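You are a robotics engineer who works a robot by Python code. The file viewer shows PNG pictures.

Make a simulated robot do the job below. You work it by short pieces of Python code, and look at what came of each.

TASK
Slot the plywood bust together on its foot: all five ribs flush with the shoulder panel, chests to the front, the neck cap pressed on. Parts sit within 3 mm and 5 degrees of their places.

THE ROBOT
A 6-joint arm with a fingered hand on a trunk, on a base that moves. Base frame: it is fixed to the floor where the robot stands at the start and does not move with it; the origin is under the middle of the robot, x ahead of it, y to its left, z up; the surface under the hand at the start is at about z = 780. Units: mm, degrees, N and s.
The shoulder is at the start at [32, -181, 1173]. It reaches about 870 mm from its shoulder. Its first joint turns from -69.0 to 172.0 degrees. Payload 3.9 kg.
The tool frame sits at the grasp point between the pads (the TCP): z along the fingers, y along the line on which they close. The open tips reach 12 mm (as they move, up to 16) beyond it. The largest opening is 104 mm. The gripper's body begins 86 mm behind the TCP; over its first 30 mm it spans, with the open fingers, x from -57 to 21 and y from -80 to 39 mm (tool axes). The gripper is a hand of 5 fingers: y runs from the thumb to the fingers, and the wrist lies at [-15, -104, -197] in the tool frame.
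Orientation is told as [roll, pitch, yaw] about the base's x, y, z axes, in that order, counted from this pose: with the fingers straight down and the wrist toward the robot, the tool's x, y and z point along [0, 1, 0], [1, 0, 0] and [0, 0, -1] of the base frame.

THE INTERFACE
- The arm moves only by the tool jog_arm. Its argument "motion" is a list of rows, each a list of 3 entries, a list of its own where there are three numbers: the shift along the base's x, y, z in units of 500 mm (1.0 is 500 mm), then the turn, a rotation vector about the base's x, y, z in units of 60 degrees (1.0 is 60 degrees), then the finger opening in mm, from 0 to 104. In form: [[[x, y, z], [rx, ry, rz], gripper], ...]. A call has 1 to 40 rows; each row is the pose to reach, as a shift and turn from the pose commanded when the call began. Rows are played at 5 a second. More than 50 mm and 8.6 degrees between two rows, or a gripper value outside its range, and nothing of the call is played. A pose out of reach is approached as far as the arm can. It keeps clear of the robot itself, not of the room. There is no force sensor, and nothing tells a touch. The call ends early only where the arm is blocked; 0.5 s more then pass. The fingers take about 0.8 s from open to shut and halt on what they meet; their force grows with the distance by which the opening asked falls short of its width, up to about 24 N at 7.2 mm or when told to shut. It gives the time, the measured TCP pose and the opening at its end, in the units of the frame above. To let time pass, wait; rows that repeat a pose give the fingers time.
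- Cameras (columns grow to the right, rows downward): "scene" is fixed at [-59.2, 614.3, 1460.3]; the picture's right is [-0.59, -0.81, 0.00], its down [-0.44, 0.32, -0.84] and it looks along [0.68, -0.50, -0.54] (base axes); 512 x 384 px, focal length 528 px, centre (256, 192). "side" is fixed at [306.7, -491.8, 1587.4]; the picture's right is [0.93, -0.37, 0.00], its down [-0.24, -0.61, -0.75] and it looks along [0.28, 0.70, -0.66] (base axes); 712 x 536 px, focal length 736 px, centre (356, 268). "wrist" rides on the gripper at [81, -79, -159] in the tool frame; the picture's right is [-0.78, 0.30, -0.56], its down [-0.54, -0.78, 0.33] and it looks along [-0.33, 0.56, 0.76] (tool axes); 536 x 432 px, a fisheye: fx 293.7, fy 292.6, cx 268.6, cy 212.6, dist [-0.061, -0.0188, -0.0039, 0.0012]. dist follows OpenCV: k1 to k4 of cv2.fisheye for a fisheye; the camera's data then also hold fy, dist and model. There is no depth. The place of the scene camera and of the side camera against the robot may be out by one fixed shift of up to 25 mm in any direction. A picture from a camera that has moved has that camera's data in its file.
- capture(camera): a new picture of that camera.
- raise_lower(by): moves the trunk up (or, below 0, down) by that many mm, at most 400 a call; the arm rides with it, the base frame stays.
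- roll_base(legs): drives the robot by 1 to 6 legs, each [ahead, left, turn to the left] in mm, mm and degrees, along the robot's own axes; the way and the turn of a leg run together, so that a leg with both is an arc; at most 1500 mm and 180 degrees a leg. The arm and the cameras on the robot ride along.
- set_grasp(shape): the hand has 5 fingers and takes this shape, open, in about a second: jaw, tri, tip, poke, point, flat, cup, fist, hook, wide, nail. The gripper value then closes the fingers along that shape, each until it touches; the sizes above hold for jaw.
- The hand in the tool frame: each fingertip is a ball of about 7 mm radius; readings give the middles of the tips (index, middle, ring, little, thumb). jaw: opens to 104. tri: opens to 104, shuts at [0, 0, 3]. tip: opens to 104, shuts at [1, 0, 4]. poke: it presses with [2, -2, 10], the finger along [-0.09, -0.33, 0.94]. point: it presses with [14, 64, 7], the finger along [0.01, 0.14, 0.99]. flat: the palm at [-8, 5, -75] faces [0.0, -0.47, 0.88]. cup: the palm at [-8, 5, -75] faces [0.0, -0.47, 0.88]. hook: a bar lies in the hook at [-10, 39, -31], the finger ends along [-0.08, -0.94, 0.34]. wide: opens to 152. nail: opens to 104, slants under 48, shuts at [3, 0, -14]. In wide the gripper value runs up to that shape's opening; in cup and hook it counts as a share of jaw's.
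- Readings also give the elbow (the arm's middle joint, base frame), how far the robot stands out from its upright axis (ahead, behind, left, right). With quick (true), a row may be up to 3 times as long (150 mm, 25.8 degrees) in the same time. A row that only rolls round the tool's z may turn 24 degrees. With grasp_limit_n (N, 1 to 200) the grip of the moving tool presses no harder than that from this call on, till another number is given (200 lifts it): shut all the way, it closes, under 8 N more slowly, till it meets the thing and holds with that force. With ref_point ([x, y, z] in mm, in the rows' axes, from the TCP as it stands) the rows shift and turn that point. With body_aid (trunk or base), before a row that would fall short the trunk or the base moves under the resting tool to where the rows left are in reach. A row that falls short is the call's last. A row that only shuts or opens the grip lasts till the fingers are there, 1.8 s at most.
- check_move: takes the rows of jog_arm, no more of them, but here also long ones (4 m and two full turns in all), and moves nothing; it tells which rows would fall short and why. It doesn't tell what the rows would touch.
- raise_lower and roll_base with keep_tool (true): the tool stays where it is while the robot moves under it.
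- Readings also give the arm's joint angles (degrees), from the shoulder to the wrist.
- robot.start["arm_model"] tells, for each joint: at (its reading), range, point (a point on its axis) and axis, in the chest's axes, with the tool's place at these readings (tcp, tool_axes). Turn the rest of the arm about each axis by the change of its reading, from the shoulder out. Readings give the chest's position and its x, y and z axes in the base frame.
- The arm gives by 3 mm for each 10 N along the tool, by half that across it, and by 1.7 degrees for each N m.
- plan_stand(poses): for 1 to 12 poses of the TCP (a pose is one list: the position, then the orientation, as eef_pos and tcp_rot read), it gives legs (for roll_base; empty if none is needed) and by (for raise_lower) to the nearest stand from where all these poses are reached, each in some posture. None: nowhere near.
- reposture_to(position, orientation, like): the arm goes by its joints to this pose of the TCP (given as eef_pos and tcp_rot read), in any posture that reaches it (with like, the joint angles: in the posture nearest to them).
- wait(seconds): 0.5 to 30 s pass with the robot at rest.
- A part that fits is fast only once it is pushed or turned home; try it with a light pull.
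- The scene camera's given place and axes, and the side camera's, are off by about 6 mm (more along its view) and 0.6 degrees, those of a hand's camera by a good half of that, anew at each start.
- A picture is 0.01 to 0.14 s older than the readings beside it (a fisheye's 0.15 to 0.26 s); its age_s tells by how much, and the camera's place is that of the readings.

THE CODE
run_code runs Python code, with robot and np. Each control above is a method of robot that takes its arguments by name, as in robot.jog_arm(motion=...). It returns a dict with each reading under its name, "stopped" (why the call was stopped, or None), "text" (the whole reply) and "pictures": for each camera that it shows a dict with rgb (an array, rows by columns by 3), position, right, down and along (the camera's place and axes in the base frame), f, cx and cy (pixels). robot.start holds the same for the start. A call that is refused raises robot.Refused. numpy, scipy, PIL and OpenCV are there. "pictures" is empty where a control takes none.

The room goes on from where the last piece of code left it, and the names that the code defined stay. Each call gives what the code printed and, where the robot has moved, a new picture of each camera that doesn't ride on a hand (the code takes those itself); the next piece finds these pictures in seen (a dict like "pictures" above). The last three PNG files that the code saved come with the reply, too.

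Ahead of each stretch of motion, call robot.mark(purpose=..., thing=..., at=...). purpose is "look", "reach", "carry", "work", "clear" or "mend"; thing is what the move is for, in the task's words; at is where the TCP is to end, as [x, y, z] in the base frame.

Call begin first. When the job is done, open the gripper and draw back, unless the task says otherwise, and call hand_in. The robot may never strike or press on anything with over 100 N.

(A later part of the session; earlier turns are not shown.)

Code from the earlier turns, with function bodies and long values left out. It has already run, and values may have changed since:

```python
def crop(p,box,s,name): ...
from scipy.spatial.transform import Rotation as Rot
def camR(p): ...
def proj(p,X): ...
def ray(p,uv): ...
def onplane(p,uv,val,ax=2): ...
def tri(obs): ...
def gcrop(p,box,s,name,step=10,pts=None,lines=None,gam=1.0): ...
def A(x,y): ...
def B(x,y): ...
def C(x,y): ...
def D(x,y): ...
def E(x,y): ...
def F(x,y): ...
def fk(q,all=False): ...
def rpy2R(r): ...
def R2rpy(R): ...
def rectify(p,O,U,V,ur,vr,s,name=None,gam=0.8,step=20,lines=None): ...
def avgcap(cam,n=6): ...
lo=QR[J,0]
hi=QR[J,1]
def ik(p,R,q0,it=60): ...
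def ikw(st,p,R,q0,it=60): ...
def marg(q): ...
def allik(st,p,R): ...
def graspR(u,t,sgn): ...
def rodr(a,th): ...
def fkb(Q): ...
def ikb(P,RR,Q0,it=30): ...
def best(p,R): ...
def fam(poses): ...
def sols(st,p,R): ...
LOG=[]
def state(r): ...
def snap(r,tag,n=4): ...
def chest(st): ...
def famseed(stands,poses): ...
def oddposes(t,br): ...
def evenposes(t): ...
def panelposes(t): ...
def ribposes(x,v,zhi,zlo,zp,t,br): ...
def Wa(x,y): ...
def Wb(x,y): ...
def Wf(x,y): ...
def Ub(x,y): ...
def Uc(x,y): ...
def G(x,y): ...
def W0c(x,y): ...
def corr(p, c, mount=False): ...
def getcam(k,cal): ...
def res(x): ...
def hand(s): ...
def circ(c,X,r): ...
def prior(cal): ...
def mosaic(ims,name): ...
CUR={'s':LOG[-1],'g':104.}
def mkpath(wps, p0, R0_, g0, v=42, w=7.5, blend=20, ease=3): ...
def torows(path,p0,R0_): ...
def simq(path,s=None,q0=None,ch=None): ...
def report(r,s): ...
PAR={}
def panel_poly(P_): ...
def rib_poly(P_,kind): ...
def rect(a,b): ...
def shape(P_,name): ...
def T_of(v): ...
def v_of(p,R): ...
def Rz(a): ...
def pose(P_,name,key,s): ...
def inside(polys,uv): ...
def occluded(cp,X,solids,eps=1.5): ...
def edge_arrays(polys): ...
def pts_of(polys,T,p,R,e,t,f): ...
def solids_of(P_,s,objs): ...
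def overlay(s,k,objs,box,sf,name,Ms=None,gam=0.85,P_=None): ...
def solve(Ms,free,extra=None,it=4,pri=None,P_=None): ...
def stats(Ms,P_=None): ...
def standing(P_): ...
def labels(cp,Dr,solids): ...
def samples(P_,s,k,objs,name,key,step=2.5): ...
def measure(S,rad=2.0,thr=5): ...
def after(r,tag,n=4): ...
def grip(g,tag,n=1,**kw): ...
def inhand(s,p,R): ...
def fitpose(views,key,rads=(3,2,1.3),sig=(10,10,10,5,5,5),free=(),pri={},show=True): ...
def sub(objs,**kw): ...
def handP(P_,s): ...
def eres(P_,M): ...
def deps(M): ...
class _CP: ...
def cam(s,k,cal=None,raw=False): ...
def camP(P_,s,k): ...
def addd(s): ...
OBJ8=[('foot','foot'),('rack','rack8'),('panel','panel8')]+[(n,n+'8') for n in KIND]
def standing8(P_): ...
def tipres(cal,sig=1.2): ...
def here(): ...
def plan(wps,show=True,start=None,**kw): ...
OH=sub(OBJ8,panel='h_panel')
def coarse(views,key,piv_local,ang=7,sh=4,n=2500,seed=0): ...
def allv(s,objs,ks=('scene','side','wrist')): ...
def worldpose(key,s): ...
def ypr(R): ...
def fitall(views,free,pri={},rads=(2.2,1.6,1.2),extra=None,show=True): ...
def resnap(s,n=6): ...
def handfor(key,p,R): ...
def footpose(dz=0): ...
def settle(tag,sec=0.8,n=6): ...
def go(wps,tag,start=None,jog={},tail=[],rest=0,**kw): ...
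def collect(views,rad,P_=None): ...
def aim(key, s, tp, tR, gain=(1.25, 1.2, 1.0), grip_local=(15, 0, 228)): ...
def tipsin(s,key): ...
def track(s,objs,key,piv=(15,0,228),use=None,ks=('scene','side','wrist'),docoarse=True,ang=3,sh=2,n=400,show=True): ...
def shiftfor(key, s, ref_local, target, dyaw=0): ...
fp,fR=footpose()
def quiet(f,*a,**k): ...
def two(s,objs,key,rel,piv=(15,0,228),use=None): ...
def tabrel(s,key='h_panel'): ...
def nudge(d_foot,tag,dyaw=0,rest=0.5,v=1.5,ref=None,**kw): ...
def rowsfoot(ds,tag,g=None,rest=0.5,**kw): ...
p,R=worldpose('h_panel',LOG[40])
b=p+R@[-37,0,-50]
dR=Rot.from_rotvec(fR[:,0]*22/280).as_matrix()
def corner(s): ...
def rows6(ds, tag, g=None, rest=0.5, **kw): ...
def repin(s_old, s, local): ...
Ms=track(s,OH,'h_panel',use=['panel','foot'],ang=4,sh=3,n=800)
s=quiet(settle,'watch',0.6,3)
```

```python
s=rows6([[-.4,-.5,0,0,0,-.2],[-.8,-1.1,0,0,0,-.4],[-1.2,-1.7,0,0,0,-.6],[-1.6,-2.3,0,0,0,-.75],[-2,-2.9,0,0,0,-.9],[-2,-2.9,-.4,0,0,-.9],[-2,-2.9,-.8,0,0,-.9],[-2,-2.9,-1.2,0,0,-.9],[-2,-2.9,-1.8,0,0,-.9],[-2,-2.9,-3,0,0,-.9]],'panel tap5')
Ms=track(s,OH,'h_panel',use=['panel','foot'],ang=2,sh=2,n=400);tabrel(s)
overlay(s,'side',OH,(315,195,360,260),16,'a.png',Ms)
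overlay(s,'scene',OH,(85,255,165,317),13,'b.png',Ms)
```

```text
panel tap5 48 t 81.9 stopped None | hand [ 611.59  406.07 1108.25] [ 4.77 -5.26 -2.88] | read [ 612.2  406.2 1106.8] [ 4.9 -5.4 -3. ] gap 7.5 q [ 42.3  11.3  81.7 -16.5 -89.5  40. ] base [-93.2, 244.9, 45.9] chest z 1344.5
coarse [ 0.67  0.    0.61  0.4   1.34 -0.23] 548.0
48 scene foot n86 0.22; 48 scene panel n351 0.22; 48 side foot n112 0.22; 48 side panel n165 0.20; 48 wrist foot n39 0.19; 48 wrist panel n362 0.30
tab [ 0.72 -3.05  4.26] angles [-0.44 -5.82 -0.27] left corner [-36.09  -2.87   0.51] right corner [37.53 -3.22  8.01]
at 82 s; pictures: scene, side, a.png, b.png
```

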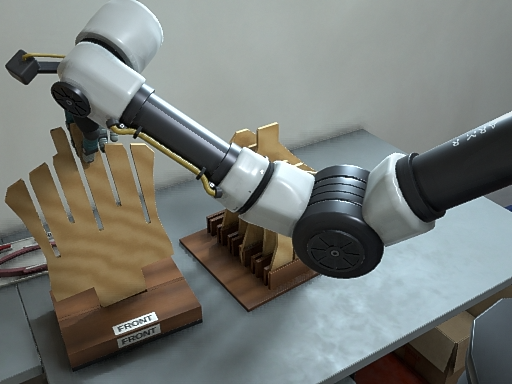

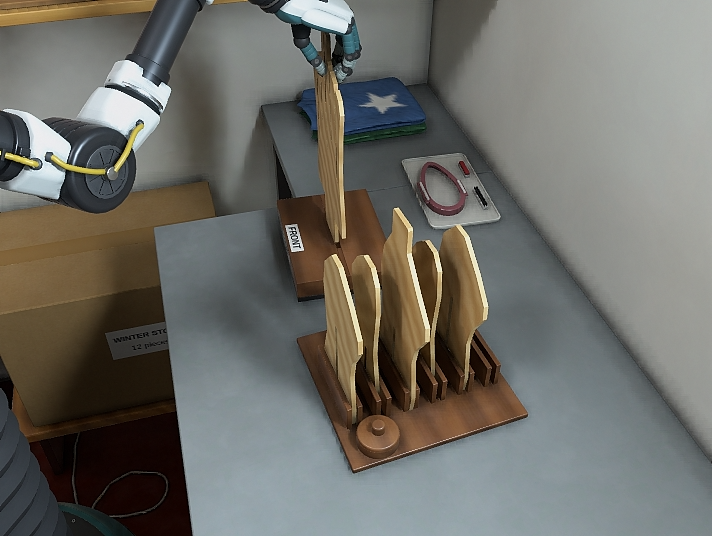

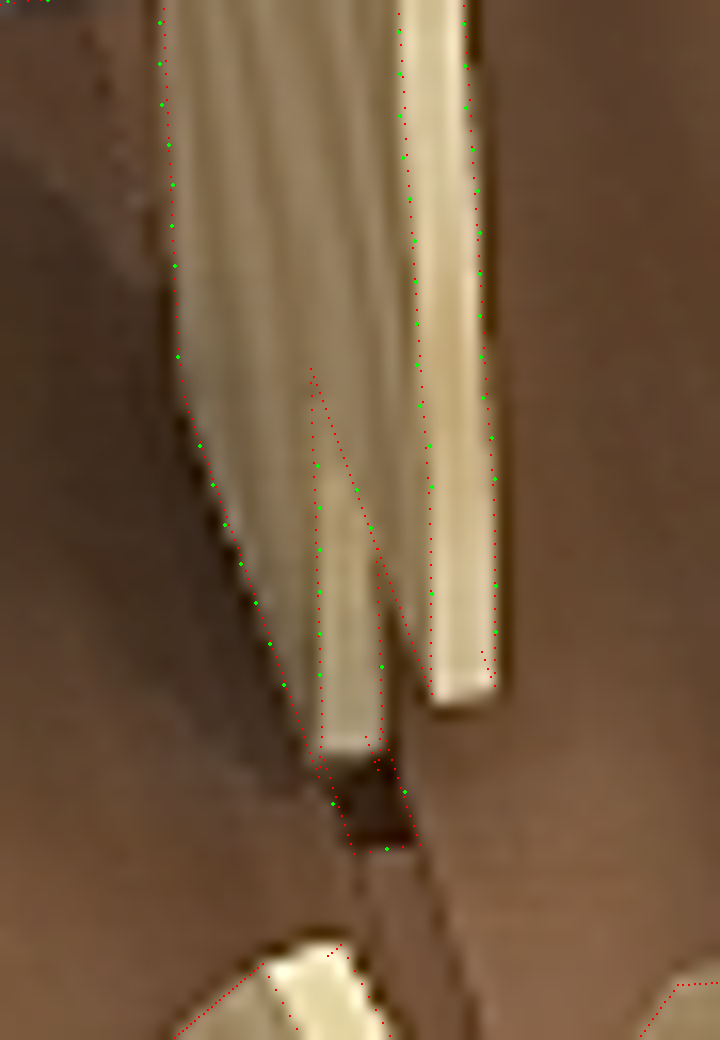

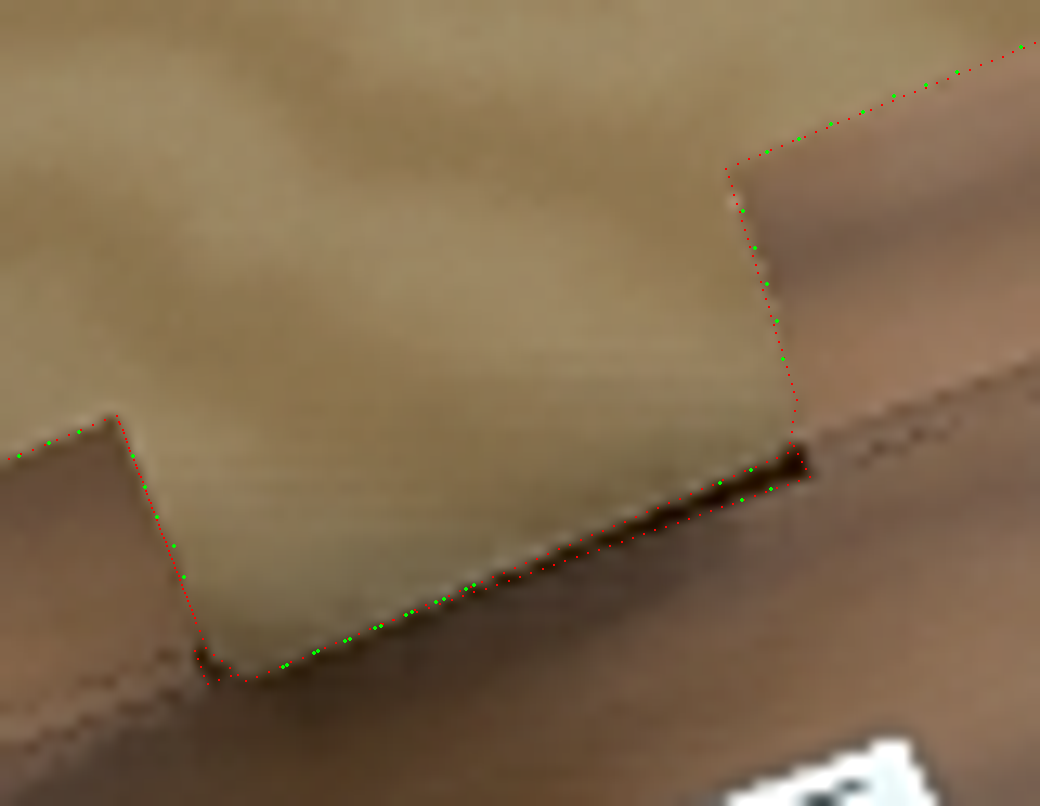

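```python
def pivot(s,piv_local,angles,tag,dz=0,n=6,shift=(0,0,0),rest=0.5,**kw):
    # turn hand and panel together about a point of the panel, to the given angles in the foot's frame
    p,R=worldpose('h_panel',s);hp,hR=handP(PAR,s);b=p+R@np.array(piv_local,float)
    rv=Rot.from_matrix(fR@Rot.from_euler('xyz',angles,degrees=True).as_matrix()@R.T).as_rotvec()
    ds=[]
    for f in (1-np.cos(np.pi*np.arange(1,n+1)/n))/2:
        dR=Rot.from_rotvec(rv*f).as_matrix();d=(b+dR@(hp-b)-hp)@fR+f*(np.array(shift)+[0,0,dz])
        ds.append(np.r_[d,np.degrees(rv*f)@fR])
    s2=rows6(ds,tag,rest=rest,**kw)
    Ms=track(s2,OH,'h_panel',use=['panel','foot'],ang=2,sh=2,n=400);tabrel(s2);print(s2['gap'],tipsin(s2,'h_panel').round(1).tolist())
    overlay(s2,'side',OH,(315,195,360,260),16,'a.png',Ms)
    overlay(s2,'scene',OH,(85,255,165,317),13,'b.png',Ms)
    return s2
s=pivot(s,[-37,-1.5,-50],[0,-1.0,2.3],'panel pivot1',dz=-0.5)
```

```text
panel pivot1 49 t 83.9 stopped None | hand [ 608.02  381.44 1103.74] [ 9.5  -6.26 -0.61] | read [ 606.5  381.5 1104. ] [ 9.6 -6.4 -0.8] gap 7.5 q [ 35.8  17.1  91.2  -7.  -88.7  41.8] base [-93.2, 244.9, 45.9] chest z 1344.9
coarse [ 0.18  0.18  0.   -0.09  0.43  0.37] 544.0
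49 scene foot n89 0.21; 49 scene panel n302 0.17; 49 side foot n104 0.24; 49 side panel n159 0.22; 49 wrist foot n46 0.18; 49 wrist panel n390 0.29
tab [ 0.6  -1.48  1.05] angles [-0.02 -0.84  2.27] left corner [-36.37  -2.94   0.5 ] right corner [37.57 -0.01  1.59]
7.5 [[8.6, 6.9, 229.3], [23.2, 8.7, 228.0], [41.2, 9.0, 226.2], [58.2, 9.4, 236.3], [14.1, -8.4, 229.6]]
at 84 s; pictures: scene, side, a.png, b.png
```

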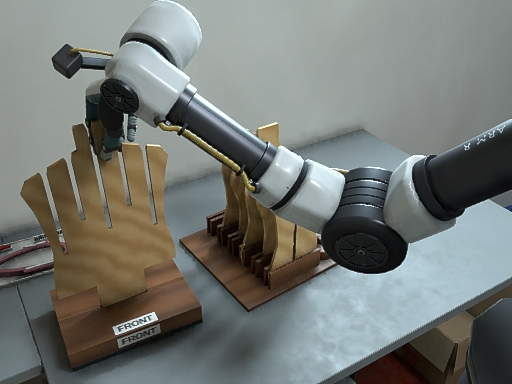

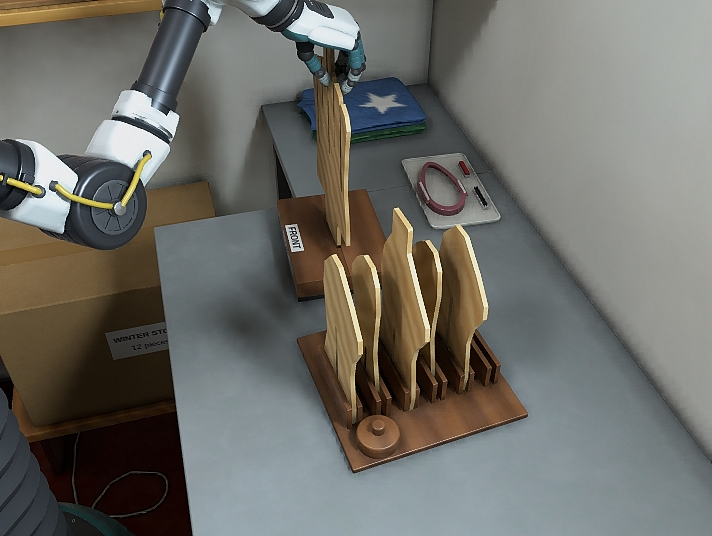

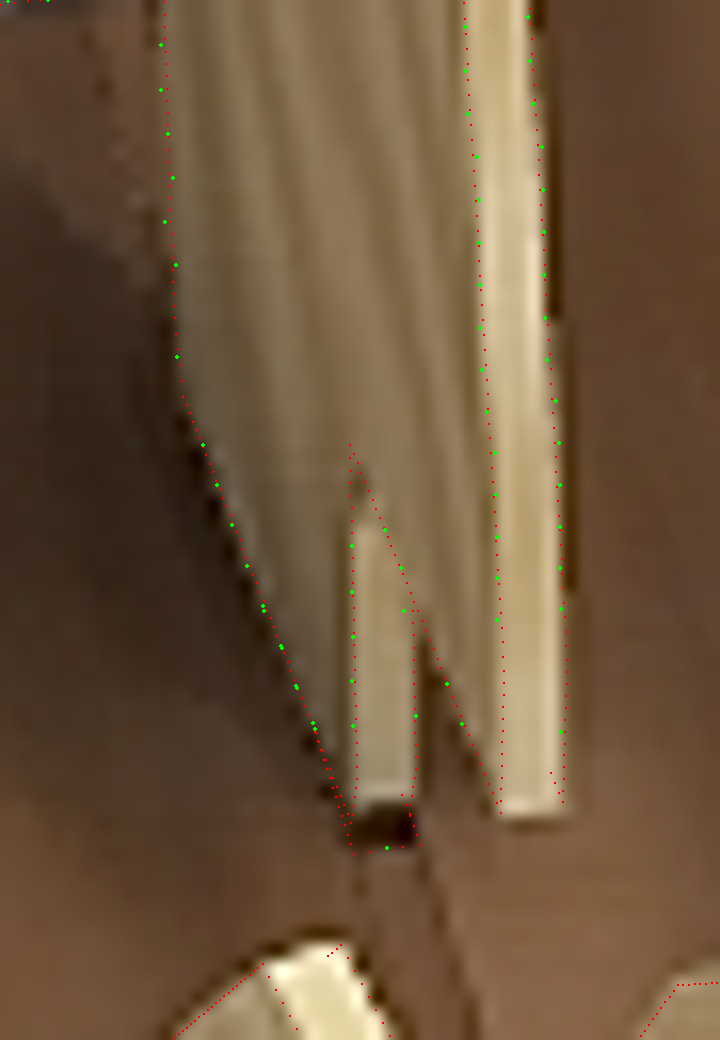

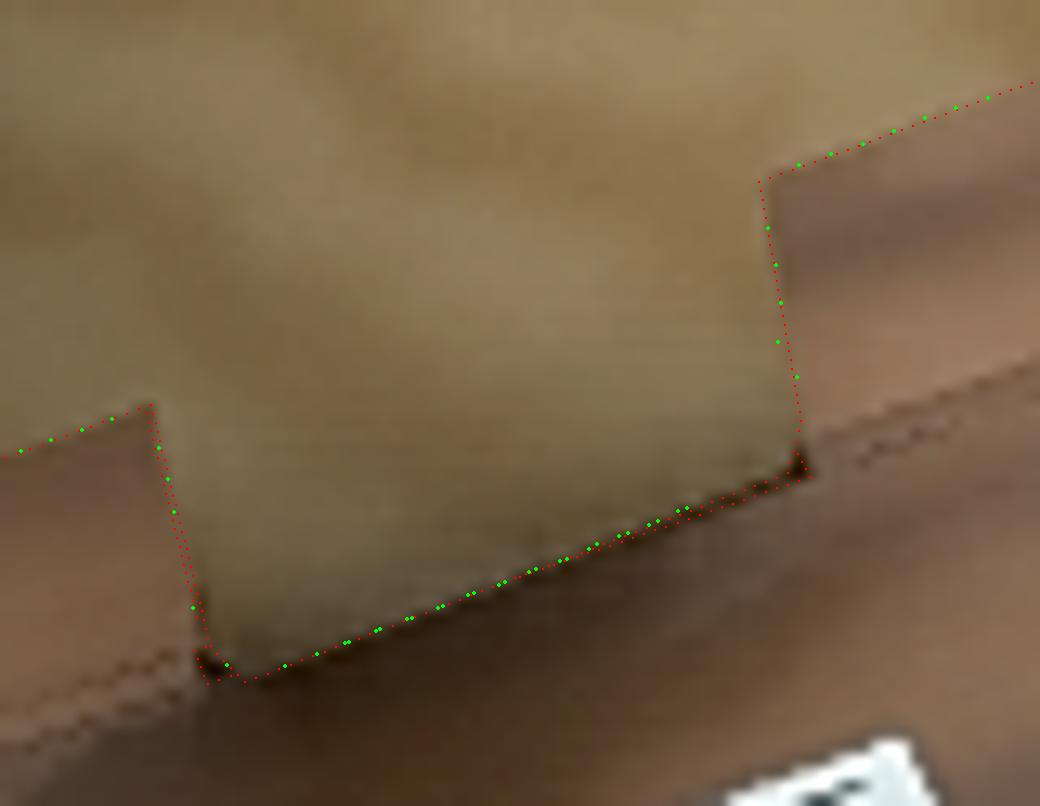

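```python
s=pivot(s,[27,-1.5,-50],[0,3.0,2.35],'panel pivot2',dz=-1.2)
```

```text
panel pivot2 50 t 86.3 stopped None | hand [ 608.16  364.46 1102.29] [13.25 -6.6  -0.97] | read [ 606.1  364.1 1101.9] [13.3 -6.8 -1.1] gap 7.5 q [ 31.2  22.   96.5  -0.6 -87.6  45.9] base [-93.2, 244.9, 45.9] chest z 1345.5
coarse [-0.11 -0.48  1.59 -0.14 -0.05  1.33] 527.0
50 scene foot n93 0.24; 50 scene panel n297 0.18; 50 side foot n113 0.27; 50 side panel n143 0.20; 50 wrist foot n57 0.17; 50 wrist panel n372 0.32
tab [ 2.05  0.06 -0.73] angles [0.05 2.42 0.58] left corner [-34.91  -0.32   0.83] right corner [39.02  0.43 -2.29]
7.5 [[7.9, 7.6, 230.1], [23.8, 8.9, 227.6], [41.6, 8.9, 226.1], [58.4, 11.1, 236.7], [14.8, -8.2, 230.3]]
at 86 s; pictures: scene, side, a.png, b.png
```

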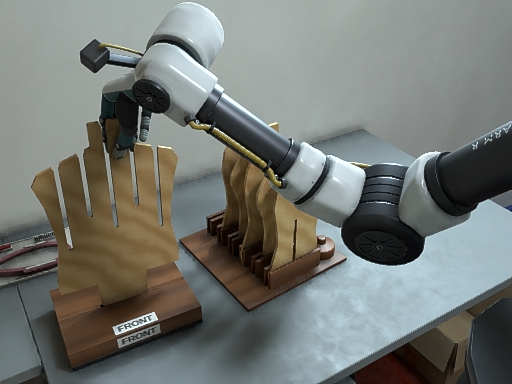

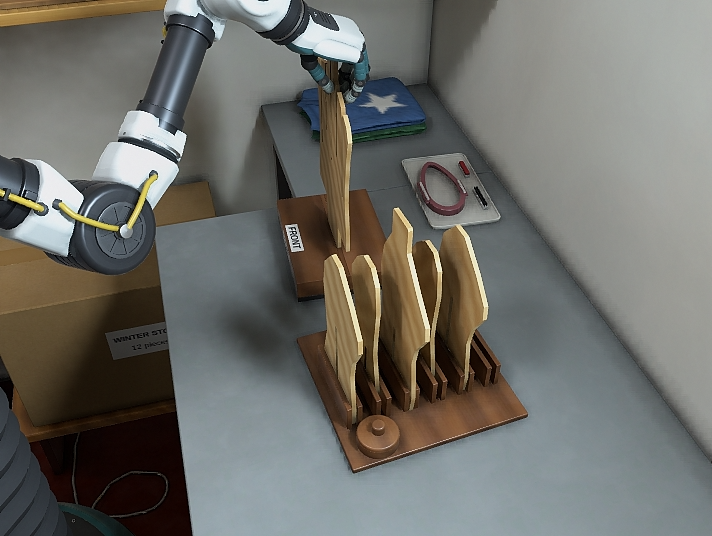

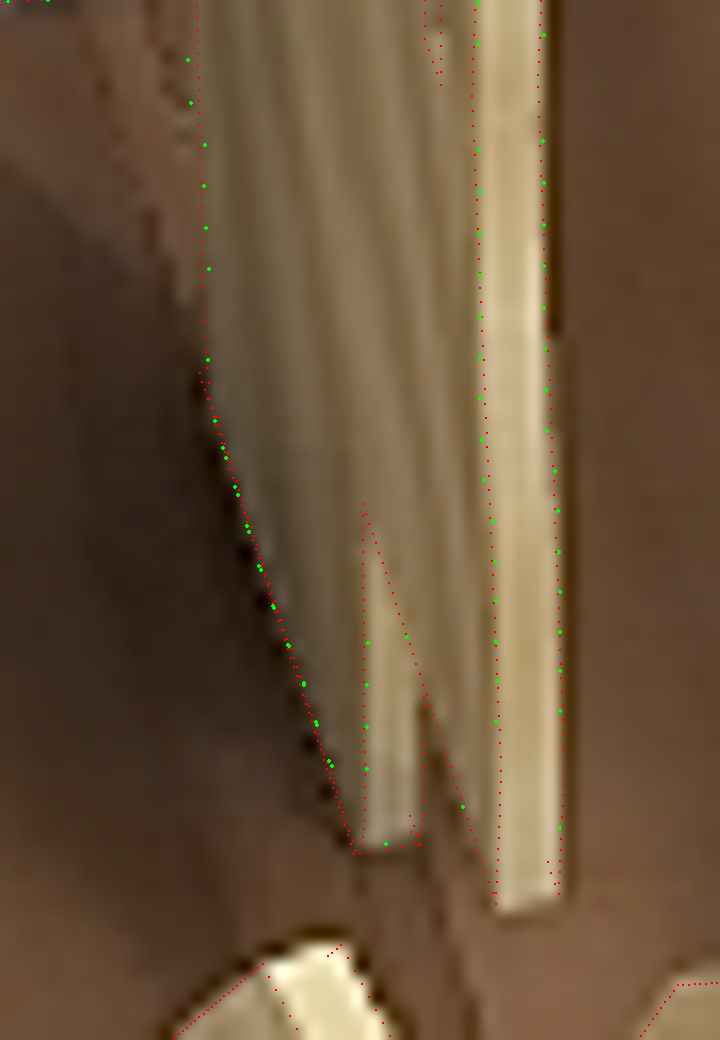

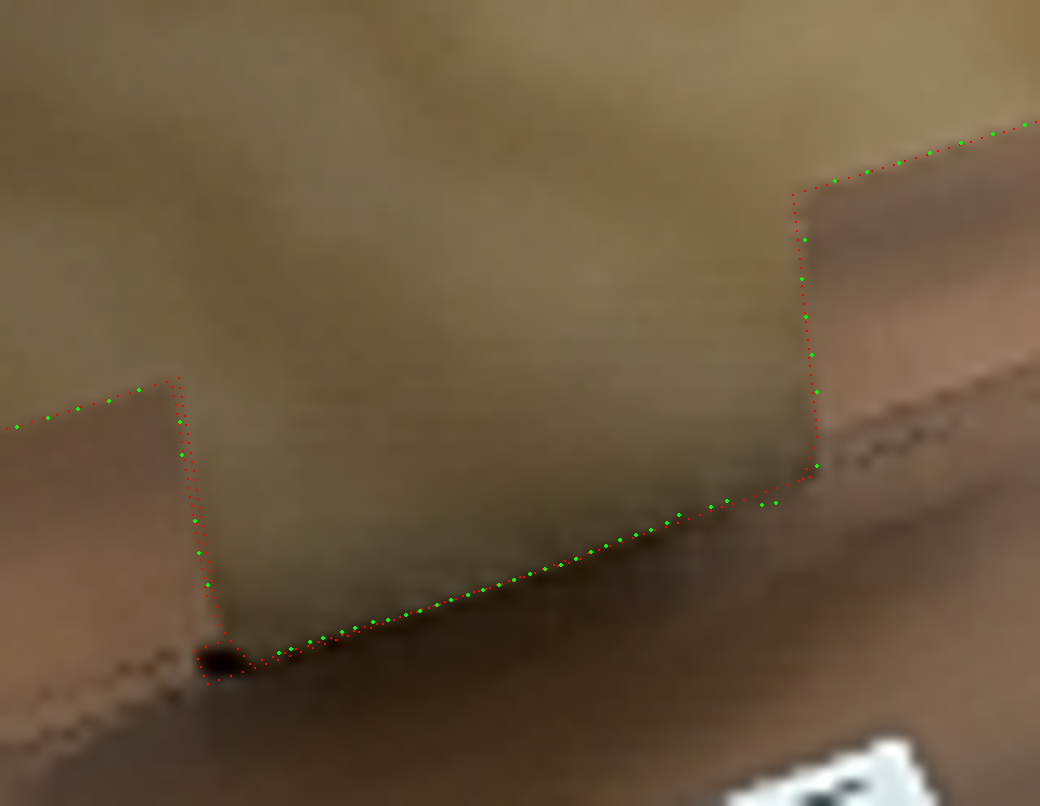

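```python
robot.mark(purpose='carry',thing='shoulder panel',at=[608,377,1070])
s=pivot(s,[0,0,-50],[0,0,-1.0],'panel in1',dz=-18,shift=(-2.0,0,0),n=7)
```

```text
panel in1 51 t 88.4 stopped None | hand [ 608.37  377.79 1086.8 ] [11.4  -6.23 -2.41] | read [ 608.2  377.4 1086. ] [11.3 -6.3 -2.4] gap 5.3 q [ 32.8  17.9  91.9  -6.3 -86.4  45.2] base [-93.2, 244.9, 45.9] chest z 1345.5
coarse [ 0.19 -0.46 -0.18 -0.17 -0.02  0.35] 507.0
51 scene foot n94 0.19; 51 scene panel n280 0.19; 51 side foot n111 0.26; 51 side panel n129 0.22; 51 wrist foot n61 0.15; 51 wrist panel n376 0.30
tab [  0.42   0.12 -18.13] angles [ 0.17  0.09 -0.55] left corner [-36.57   0.48 -18.08] right corner [ 37.42  -0.23 -18.19]
5.3 [[7.7, 8.4, 230.2], [24.1, 9.1, 226.9], [41.9, 9.6, 226.2], [58.4, 10.6, 236.7], [14.9, -8.3, 229.4]]
at 88 s; pictures: scene, side, a.png, b.png
```

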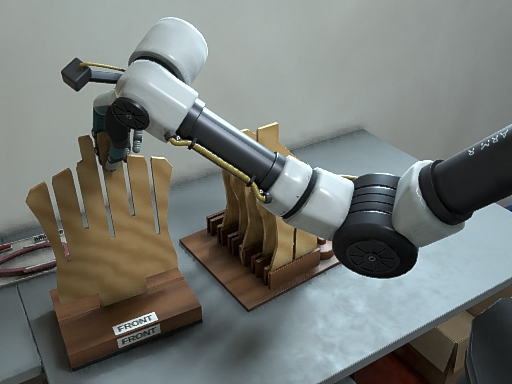

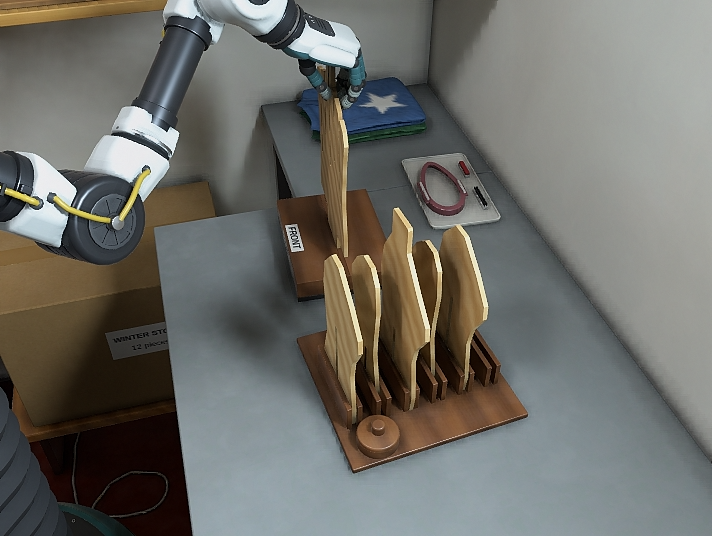

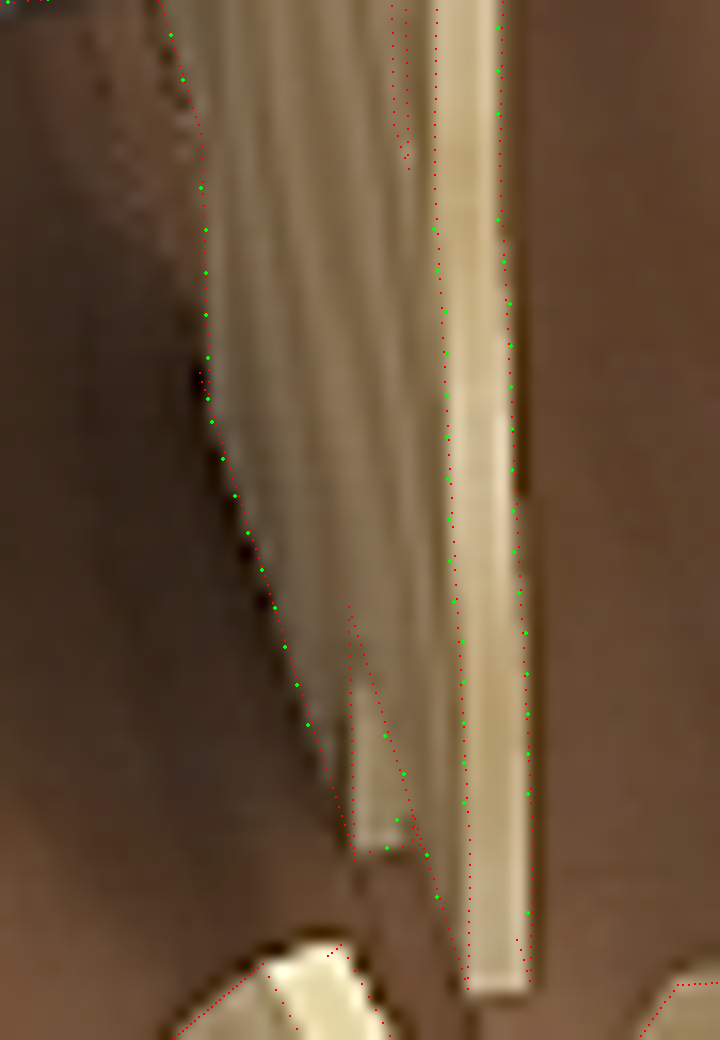

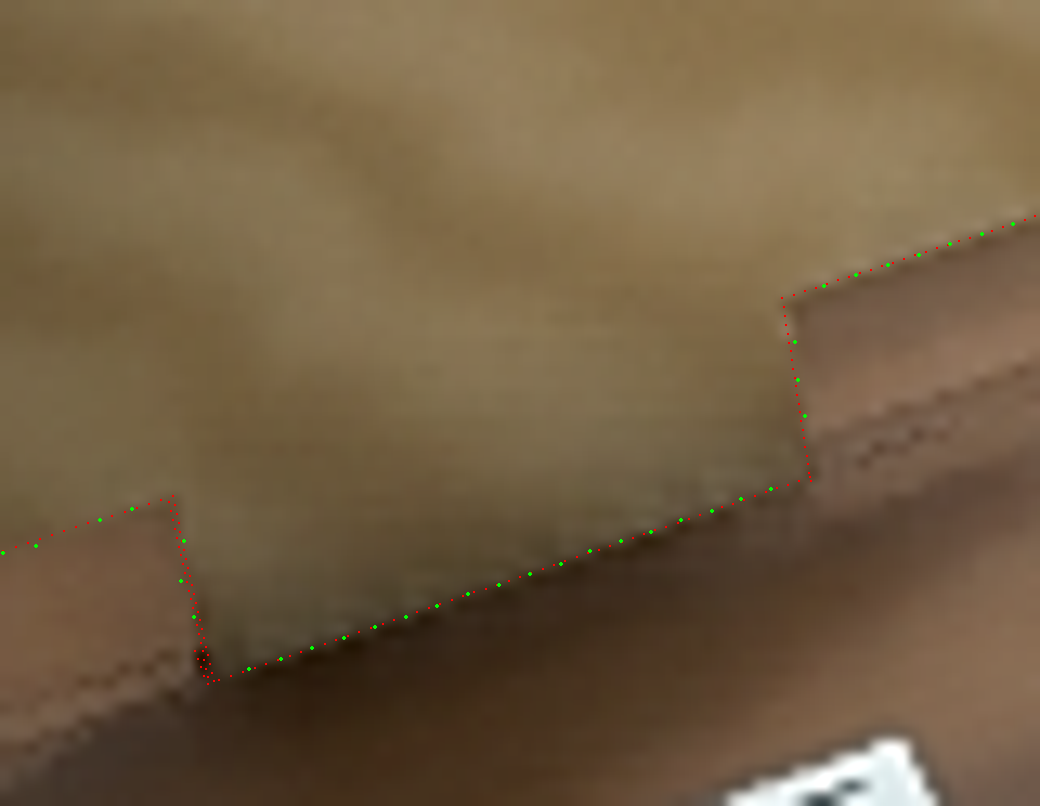

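```python
s=pivot(s,[0,0,-50],[0,0,0.1],'panel in2',dz=-16,shift=(-0.3,0,0),n=5)
```

```text
panel in2 52 t 90.1 stopped None | hand [ 610.4   376.22 1073.9 ] [11.42 -6.47 -1.8 ] | read [ 609.   377.8 1074.2] [11.4 -6.5 -1.8] gap 6.1 q [ 31.7  17.9  90.8  -6.1 -83.9  45.4] base [-93.2, 244.9, 45.9] chest z 1344.8
coarse [ 0.72 -0.12 -0.03 -0.05 -0.03  0.01] 493.0
52 scene foot n93 0.17; 52 scene panel n273 0.20; 52 side foot n109 0.28; 52 side panel n126 0.24; 52 wrist foot n58 0.12; 52 wrist panel n373 0.26
tab [  0.47  -0.08 -29.41] angles [-0.13 -0.07  0.33] left corner [-36.53  -0.29 -29.46] right corner [ 37.47   0.13 -29.36]
6.1 [[7.7, 8.1, 229.3], [24.3, 7.5, 227.6], [41.9, 9.2, 225.2], [58.4, 10.0, 235.6], [14.6, -9.1, 229.9]]
at 90 s; pictures: scene, side, a.png, b.png
```

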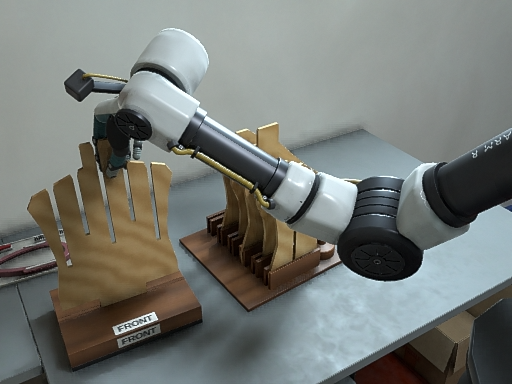

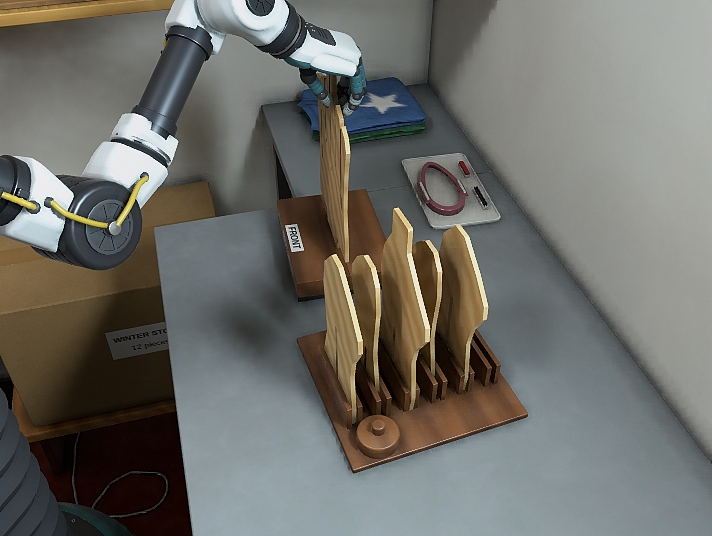

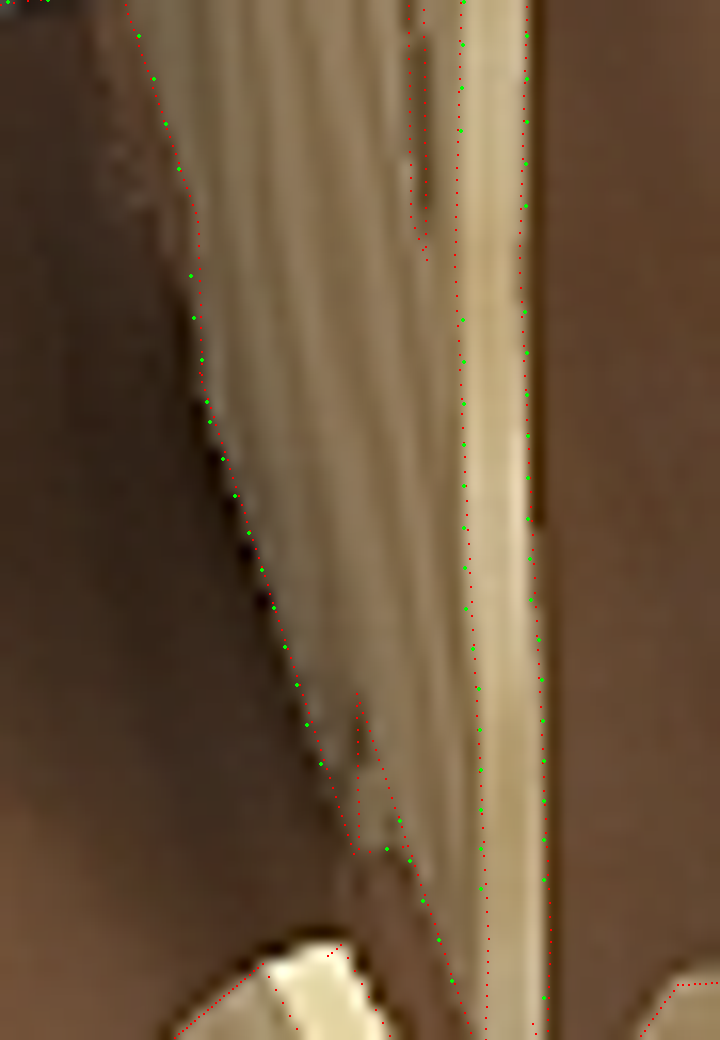

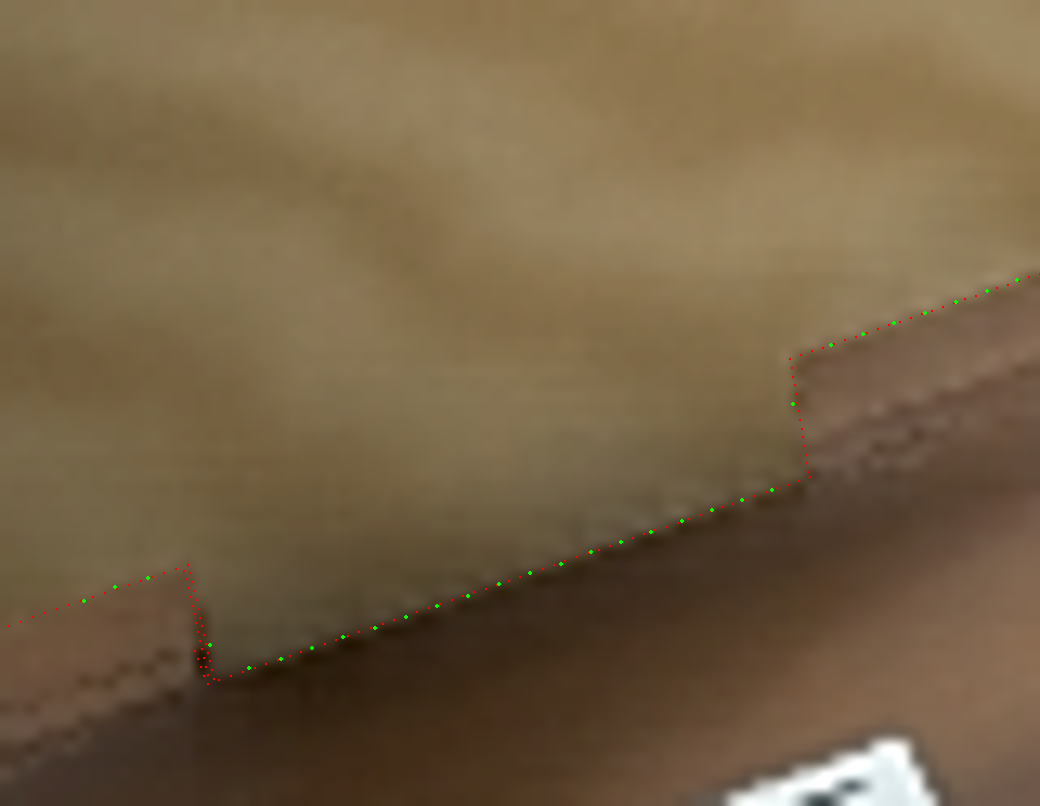

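```python
for i in (12,18,30,46):
    ip,iR=T_of(PAR['h_panel%d'%i]);print(i,'normal in tool',iR[:,1].round(3).tolist(),'plane offset',(ip@iR[:,1]).round(2))
def area_com(V):
    x,y=V.T;x1,y1=np.roll(V,-1,0).T;c=x*y1-x1*y;A=c.sum()/2;return A,np.array([((x+x1)*c).sum(),((y+y1)*c).sum()])/6/A
for k in ('inner','centre','outer'): print(k,area_com(rib_poly(PAR,k)[0]),PAR[k].reshape(-1,2).round(1).tolist())
NT=T_of(PAR['h_panel46'])[1][:,1].copy();NOFF=T_of(PAR['h_panel46'])[0]@NT
Rc=Rot.align_vectors([NT],[[0,1,0]])[0].as_matrix()   # plate frame (nominal tool) seen in the tool
def ribgrasp(t,sgn,u0,w0):
    # hand pose in the rib's frame
    R=graspR([1,0,0],t,sgn)@Rc.T
    return np.array([u0,0,w0])-R@NT*NOFF,R
def ribplace(v,dz=0):
    fp,fR=footpose();R=Rz(PAR['foot'][3]+180);return fp+fR@[-v,0,20.5+dz],R   # v>0: left
def compose(pose_,g): return pose_[0]+pose_[1]@g[0],pose_[1]@g[1]
stands=[(x,y,hd,h) for x in (20,-10,-40,-70,-100) for y in range(180,400,30) for hd in range(35,70,5) for h in (170,120)]
for nm,v,H,w0 in [('r1',36,240,214),('r3',0,280,225),('r5',-36,240,214)]:
  for t in (60,75,90,100):
    g=ribgrasp(t,1,20,w0)
    for br in (1,):
      a=[48,-16,93,78,103,-55] if br>0 else [51,-13,68,-94,-106,149];b=[38,-10,62,93,103,-13] if br>0 else [35,-11,50,-82,-101,165];c=[-45,54,75,40,63,105] if br>0 else [-45,62,62,-133,-72,-63]
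      poses=[compose(ribplace(v,H+12),g)+(a,),compose(ribplace(v,0),g)+(b,),compose(T_of(PAR[nm+'8']),g)+(c,)]
      M,Q=famseed(stands,poses);m=M.min(0);o_=np.argsort(-m)[:4]
      print(nm,t,br,[(stands[i],int(m[i])) for i in o_],Q[:,o_[0]].round().astype(int).tolist())
```

```text
12 normal in tool [-0.079, 0.991, 0.106] plane offset 3.25
18 normal in tool [-0.186, 0.98, 0.075] plane offset 3.29
30 normal in tool [-0.129, 0.989, 0.078] plane offset 1.35
46 normal in tool [-0.096, 0.992, 0.085] plane offset 0.86
inner (np.float64(22887.26673383213), array([  7.46, 116.67])) [[55.9, 0.0], [56.5, 44.2], [50.2, 90.7], [55.1, 121.2], [77.1, 162.6], [75.4, 182.6], [47.9, 211.7], [11.8, 241.3], [-12.3, 241.5], [-39.7, 210.2], [-46.5, 172.1], [-40.3, 129.2], [-37.3, 93.5], [-51.7, 46.2], [-55.5, 0.0]]
centre (np.float64(27989.11564762763), array([  7.18, 127.53])) [[60.9, 0.0], [62.2, 44.3], [55.5, 90.7], [61.3, 121.3], [85.3, 162.5], [83.2, 183.1], [52.7, 212.8], [21.5, 247.0], [21.7, 282.5], [-21.9, 282.7], [-21.9, 246.8], [-44.0, 211.0], [-52.2, 173.0], [-45.6, 129.8], [-42.3, 91.9], [-57.8, 45.5], [-63.3, 0.0]]
outer (np.float64(15459.130422006847), array([  4.84, 113.88])) [[40.0, 0.0], [37.9, 45.0], [34.3, 89.8], [39.0, 122.0], [52.7, 165.1], [51.2, 183.4], [32.3, 211.3], [11.1, 229.0], [-12.6, 228.8], [-27.6, 210.6], [-32.4, 172.5], [-28.1, 129.4], [-25.9, 93.3], [-36.5, 44.9], [-39.2, 0.0]]
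r1 60 1 [((-100, 390, 35, 170), 11), ((-100, 360, 35, 170), 5), ((-100, 360, 45, 120), -99), ((-100, 360, 50, 170), -99)] [[56, -1, 88, 102, 104, -78], [38, 0, 73, 108, 94, -45], [-47, 73, 66, 32, 47, 106]]
r1 75 1 [((-100, 360, 40, 170), 18), ((-100, 330, 40, 170), 18), ((-100, 390, 40, 170), 18), ((-100, 300, 40, 170), 17)] [[50, 0, 91, 95, 96, -65], [36, 0, 67, 98, 92, -28], [-40, 62, 60, 29, 57, 113]]
r1 90 1 [((-100, 360, 40, 120), 21), ((-100, 330, 45, 170), 21), ((-100, 390, 40, 120), 20), ((-70, 330, 45, 170), 19)] [[50, -1, 93, 87, 87, -56], [36, -1, 70, 86, 89, -19], [-43, 64, 63, 41, 67, 117]]
r1 100 1 [((-100, 360, 45, 120), 22), ((-100, 360, 40, 120), 21), ((-100, 330, 45, 120), 21), ((-100, 300, 45, 120), 19)] [[45, 6, 95, 85, 86, -47], [34, 4, 68, 82, 92, -8], [-41, 58, 57, 43, 75, 123]]
r3 60 1 [((-40, 330, 35, 170), 10), ((-40, 360, 35, 170), 10), ((-100, 330, 35, 170), 10), ((-100, 300, 35, 170), 9)] [[57, -12, 97, 89, 104, -88], [30, -9, 87, 99, 97, -51], [-52, 82, 79, 52, 40, 92]]
r3 75 1 [((-70, 330, 40, 170), 18), ((-100, 300, 40, 120), 17), ((-100, 330, 40, 120), 17), ((-100, 270, 40, 170), 16)] [[51, -3, 99, 90, 96, -75], [29, -2, 80, 95, 93, -34], [-21, 58, 49, 9, 55, 126]]
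r3 90 1 [((-100, 300, 45, 120), 21), ((-100, 270, 45, 120), 20), ((-70, 300, 45, 120), 19), ((-100, 240, 45, 120), 19)] [[56, 3, 93, 87, 90, -62], [35, 2, 74, 87, 93, -22], [-26, 61, 53, 29, 60, 126]]
r3 100 1 [((-70, 300, 45, 120), 20), ((-100, 270, 45, 120), 20), ((-100, 300, 50, 120), 19), ((-70, 270, 45, 120), 18)] [[50, -1, 98, 78, 84, -54], [32, -1, 73, 77, 93, -12], [-30, 58, 58, 38, 65, 124]]
r5 60 1 [((-40, 300, 35, 170), 11), ((-40, 300, 35, 120), 10), ((-40, 330, 35, 120), 10), ((-10, 300, 40, 170), 10)] [[50, -12, 101, 90, 103, -85], [28, -9, 87, 99, 96, -50], [8, 53, 35, -36, 52, 139]]
r5 75 1 [((-70, 240, 45, 120), 15), ((-70, 270, 45, 120), 15), ((-70, 210, 45, 120), 15), ((-40, 240, 45, 170), 15)] [[54, -4, 96, 86, 99, -73], [34, -2, 82, 93, 98, -39], [-12, 60, 50, 5, 45, 132]]
r5 90 1 [((-70, 210, 50, 120), 16), ((-40, 210, 50, 120), 16), ((-40, 240, 50, 120), 15), ((-70, 210, 45, 120), 15)] [[50, -1, 94, 79, 93, -57], [35, 0, 72, 84, 99, -21], [-14, 56, 48, 21, 53, 128]]
r5 100 1 [((-40, 240, 50, 120), 16), ((-40, 210, 50, 120), 15), ((-40, 240, 45, 120), 14), ((-70, 180, 50, 120), 13)] [[41, -1, 104, 74, 87, -52], [27, -1, 78, 76, 98, -14], [-18, 54, 48, 29, 62, 128]]
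at 90 s; pictures: none, as the robot has not moved
```

```python
stands=[(x,y,hd,h) for x in (-30,-50,-70,-93) for y in (215,245,275,305) for hd in (40,43,46,49) for h in (170,145,120)]
RIBS={'r1':(36,240,214),'r3':(0,280,225),'r5':(-36,240,214)}
def famseed2(stands,poses):
    CP=np.array([chest(s)[0] for s in stands]);CR=np.array([chest(s)[1] for s in stands]);M=[];QQ=[]
    for p,R,q0s in poses:
        P=np.einsum('nji,nj->ni',CR,np.array(p)-CP);RR=CR.transpose(0,2,1)@R;bm=np.full(len(stands),-99.);bq=np.zeros((len(stands),6))
        for q0 in q0s:
            Q,ok=ikb(P,RR,np.tile(np.array(q0,float),(len(stands),1)),50)
            mm=np.minimum(Q-lo,hi-Q);mm[:,2]=(mm[:,2]-15)/1.5;m=np.where(ok&(Q[:,4]>0),mm.min(1),-99);u=m>bm;bm[u]=m[u];bq[u]=Q[u]
        M.append(bm);QQ.append(bq)
    return np.array(M),np.array(QQ)
for t in (75,82,90):
    poses=[]
    for nm,(v,H,w0) in RIBS.items():
        g=ribgrasp(t,1,20,w0)
        poses+=[compose(ribplace(v,H+12),g)+([[50,0,93,90,95,-65]],),compose(ribplace(v,0),g)+([[35,0,72,93,95,-25]],),compose(T_of(PAR[nm+'8']),g)+([[-45,62,70,40,60,110],[-10,55,45,5,50,130]],)]
    M,Q=famseed2(stands,poses);m=M.min(0)
    for i in list(np.argsort(-m)[:4])+[stands.index((-93,245,46,170))]: print(t,stands[i],M[:,i].round().astype(int).tolist())
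    print(Q[:,np.argmax(m)].round().astype(int).tolist())
```

```text
75 (-30, 215, 40, 170) [4, -99, -99, 4, 9, 25, 5, 10, 22]
75 (-30, 215, 40, 145) [4, 8, -99, 4, 8, -99, 5, 9, 28]
75 (-30, 215, 40, 120) [4, 7, -99, 4, 7, -99, 5, 8, 34]
75 (-30, 215, 43, 170) [7, 11, -99, 8, 12, 10, 9, 13, 25]
75 (-93, 245, 46, 170) [14, -99, -99, 15, 17, 32, 15, 18, -99]
[[60, -19, 68, 78, 102, -52], [0, 0, 0, 0, 0, 0], [0, 0, 0, 0, 0, 0], [59, -19, 80, 77, 99, -63], [42, -14, 56, 86, 99, -23], [-41, 67, 90, 53, 34, 87], [48, -18, 91, 77, 96, -64], [34, -13, 68, 86, 97, -27], [-4, 49, 50, -12, 43, 133]]
82 (-30, 275, 40, 170) [6, 11, 5, 7, 12, 30, 10, 14, 5]
82 (-50, 245, 43, 170) [10, 13, 5, 12, 15, 30, 14, 17, 4]
82 (-30, 245, 40, 170) [4, 9, 8, 5, 10, 32, 7, 12, 13]
82 (-70, 245, 40, 145) [9, 3, 1, 11, 13, 36, 13, 15, -3]
82 (-93, 245, 46, 170) [17, -99, 12, 19, 18, 28, 19, 19, -99]
[[48, -17, 86, 75, 93, -54], [39, -12, 56, 82, 97, -15], [-61, 70, 92, 62, 58, 83], [49, -16, 96, 76, 90, -65], [31, -11, 72, 82, 94, -23], [-36, 60, 73, 32, 47, 109], [40, -13, 104, 79, 89, -63], [25, -9, 80, 84, 92, -25], [8, 48, 24, -15, 65, 135]]
90 (-30, 245, 46, 170) [11, 13, 7, 12, 16, 25, 15, 18, 10]
90 (-30, 245, 43, 170) [7, 10, 13, 8, 13, 32, 11, 15, 6]
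90 (-50, 245, 43, 145) [10, 13, 6, 11, 14, 30, 13, 16, 7]
90 (-30, 275, 40, 145) [5, 10, 5, 7, 11, 30, 9, 13, 7]
90 (-93, 245, 46, 170) [18, -99, 23, 20, 15, 22, 23, 20, -99]
[[48, -12, 83, 71, 94, -46], [44, -8, 43, 81, 102, -3], [-59, 62, 92, 60, 61, 86], [48, -11, 94, 72, 90, -56], [34, -7, 64, 79, 99, -13], [-41, 58, 76, 46, 54, 103], [38, -8, 102, 75, 89, -54], [27, -5, 73, 81, 97, -15], [-3, 47, 32, 4, 64, 132]]
at 90 s; pictures: none, as the robot has not moved
```

```python
s=CUR['s'];PAR['panelF']=v_of(*worldpose('h_panel',s));hp,hR=here()
robot.mark(purpose='clear',thing='shoulder panel',at=(hp+[0,0,95]).round().tolist())
path,rows=plan([(hp+[0,0,95],None,34)],v=30,ease=3)
rows=[[[0,0,2/500],[0,0,0],16],[[0,0,4/500],[0,0,0],30]]+[[[0,0,r_[0][2]+4/500],[0,0,0],34] for r_ in rows]
r=robot.jog_arm(motion=rows);CUR['g']=34
s=after(r,'panel released',6);addd(s)
OB=sub(OBJ8,panel='panelF')
Ms,sv=fitall(allv(s,OB),['panelF','d_%d'%s['i']],show=False);stats([M for M in Ms if M['name'] in('foot','panel')])
tabrel(s,'panelF')
overlay(s,'wrist',OB,(60,120,400,420),3.3,'a.png',Ms)
```

```text
rows 6 ik ok True margin [ 99.  41.  52. 158.  20. 127.] max step 3.0 end [ 42.  19.  92.  -5. -95.  41.]
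panel released 53 t 92.2 stopped None | hand [ 610.17  378.24 1169.77] [11.02 -5.96 -1.71] | read [ 610.   378.1 1169.3] [11.  -6.2 -1.9] gap 33.4 q [ 42.8  18.5  93.   -5.4 -96.8  40.5] base [-93.2, 244.9, 45.9] chest z 1345.2
53 scene foot n92 0.19; 53 scene panel n294 0.21; 53 side foot n108 0.27; 53 side panel n146 0.22; 53 wrist foot n46 0.14; 53 wrist panel n216 0.20
tab [  0.26  -0.23 -29.3 ] angles [-0.05 -0.02  0.21] left corner [-36.74  -0.37 -29.31] right corner [ 37.26  -0.09 -29.29]
at 92 s; pictures: scene, side, a.png
```

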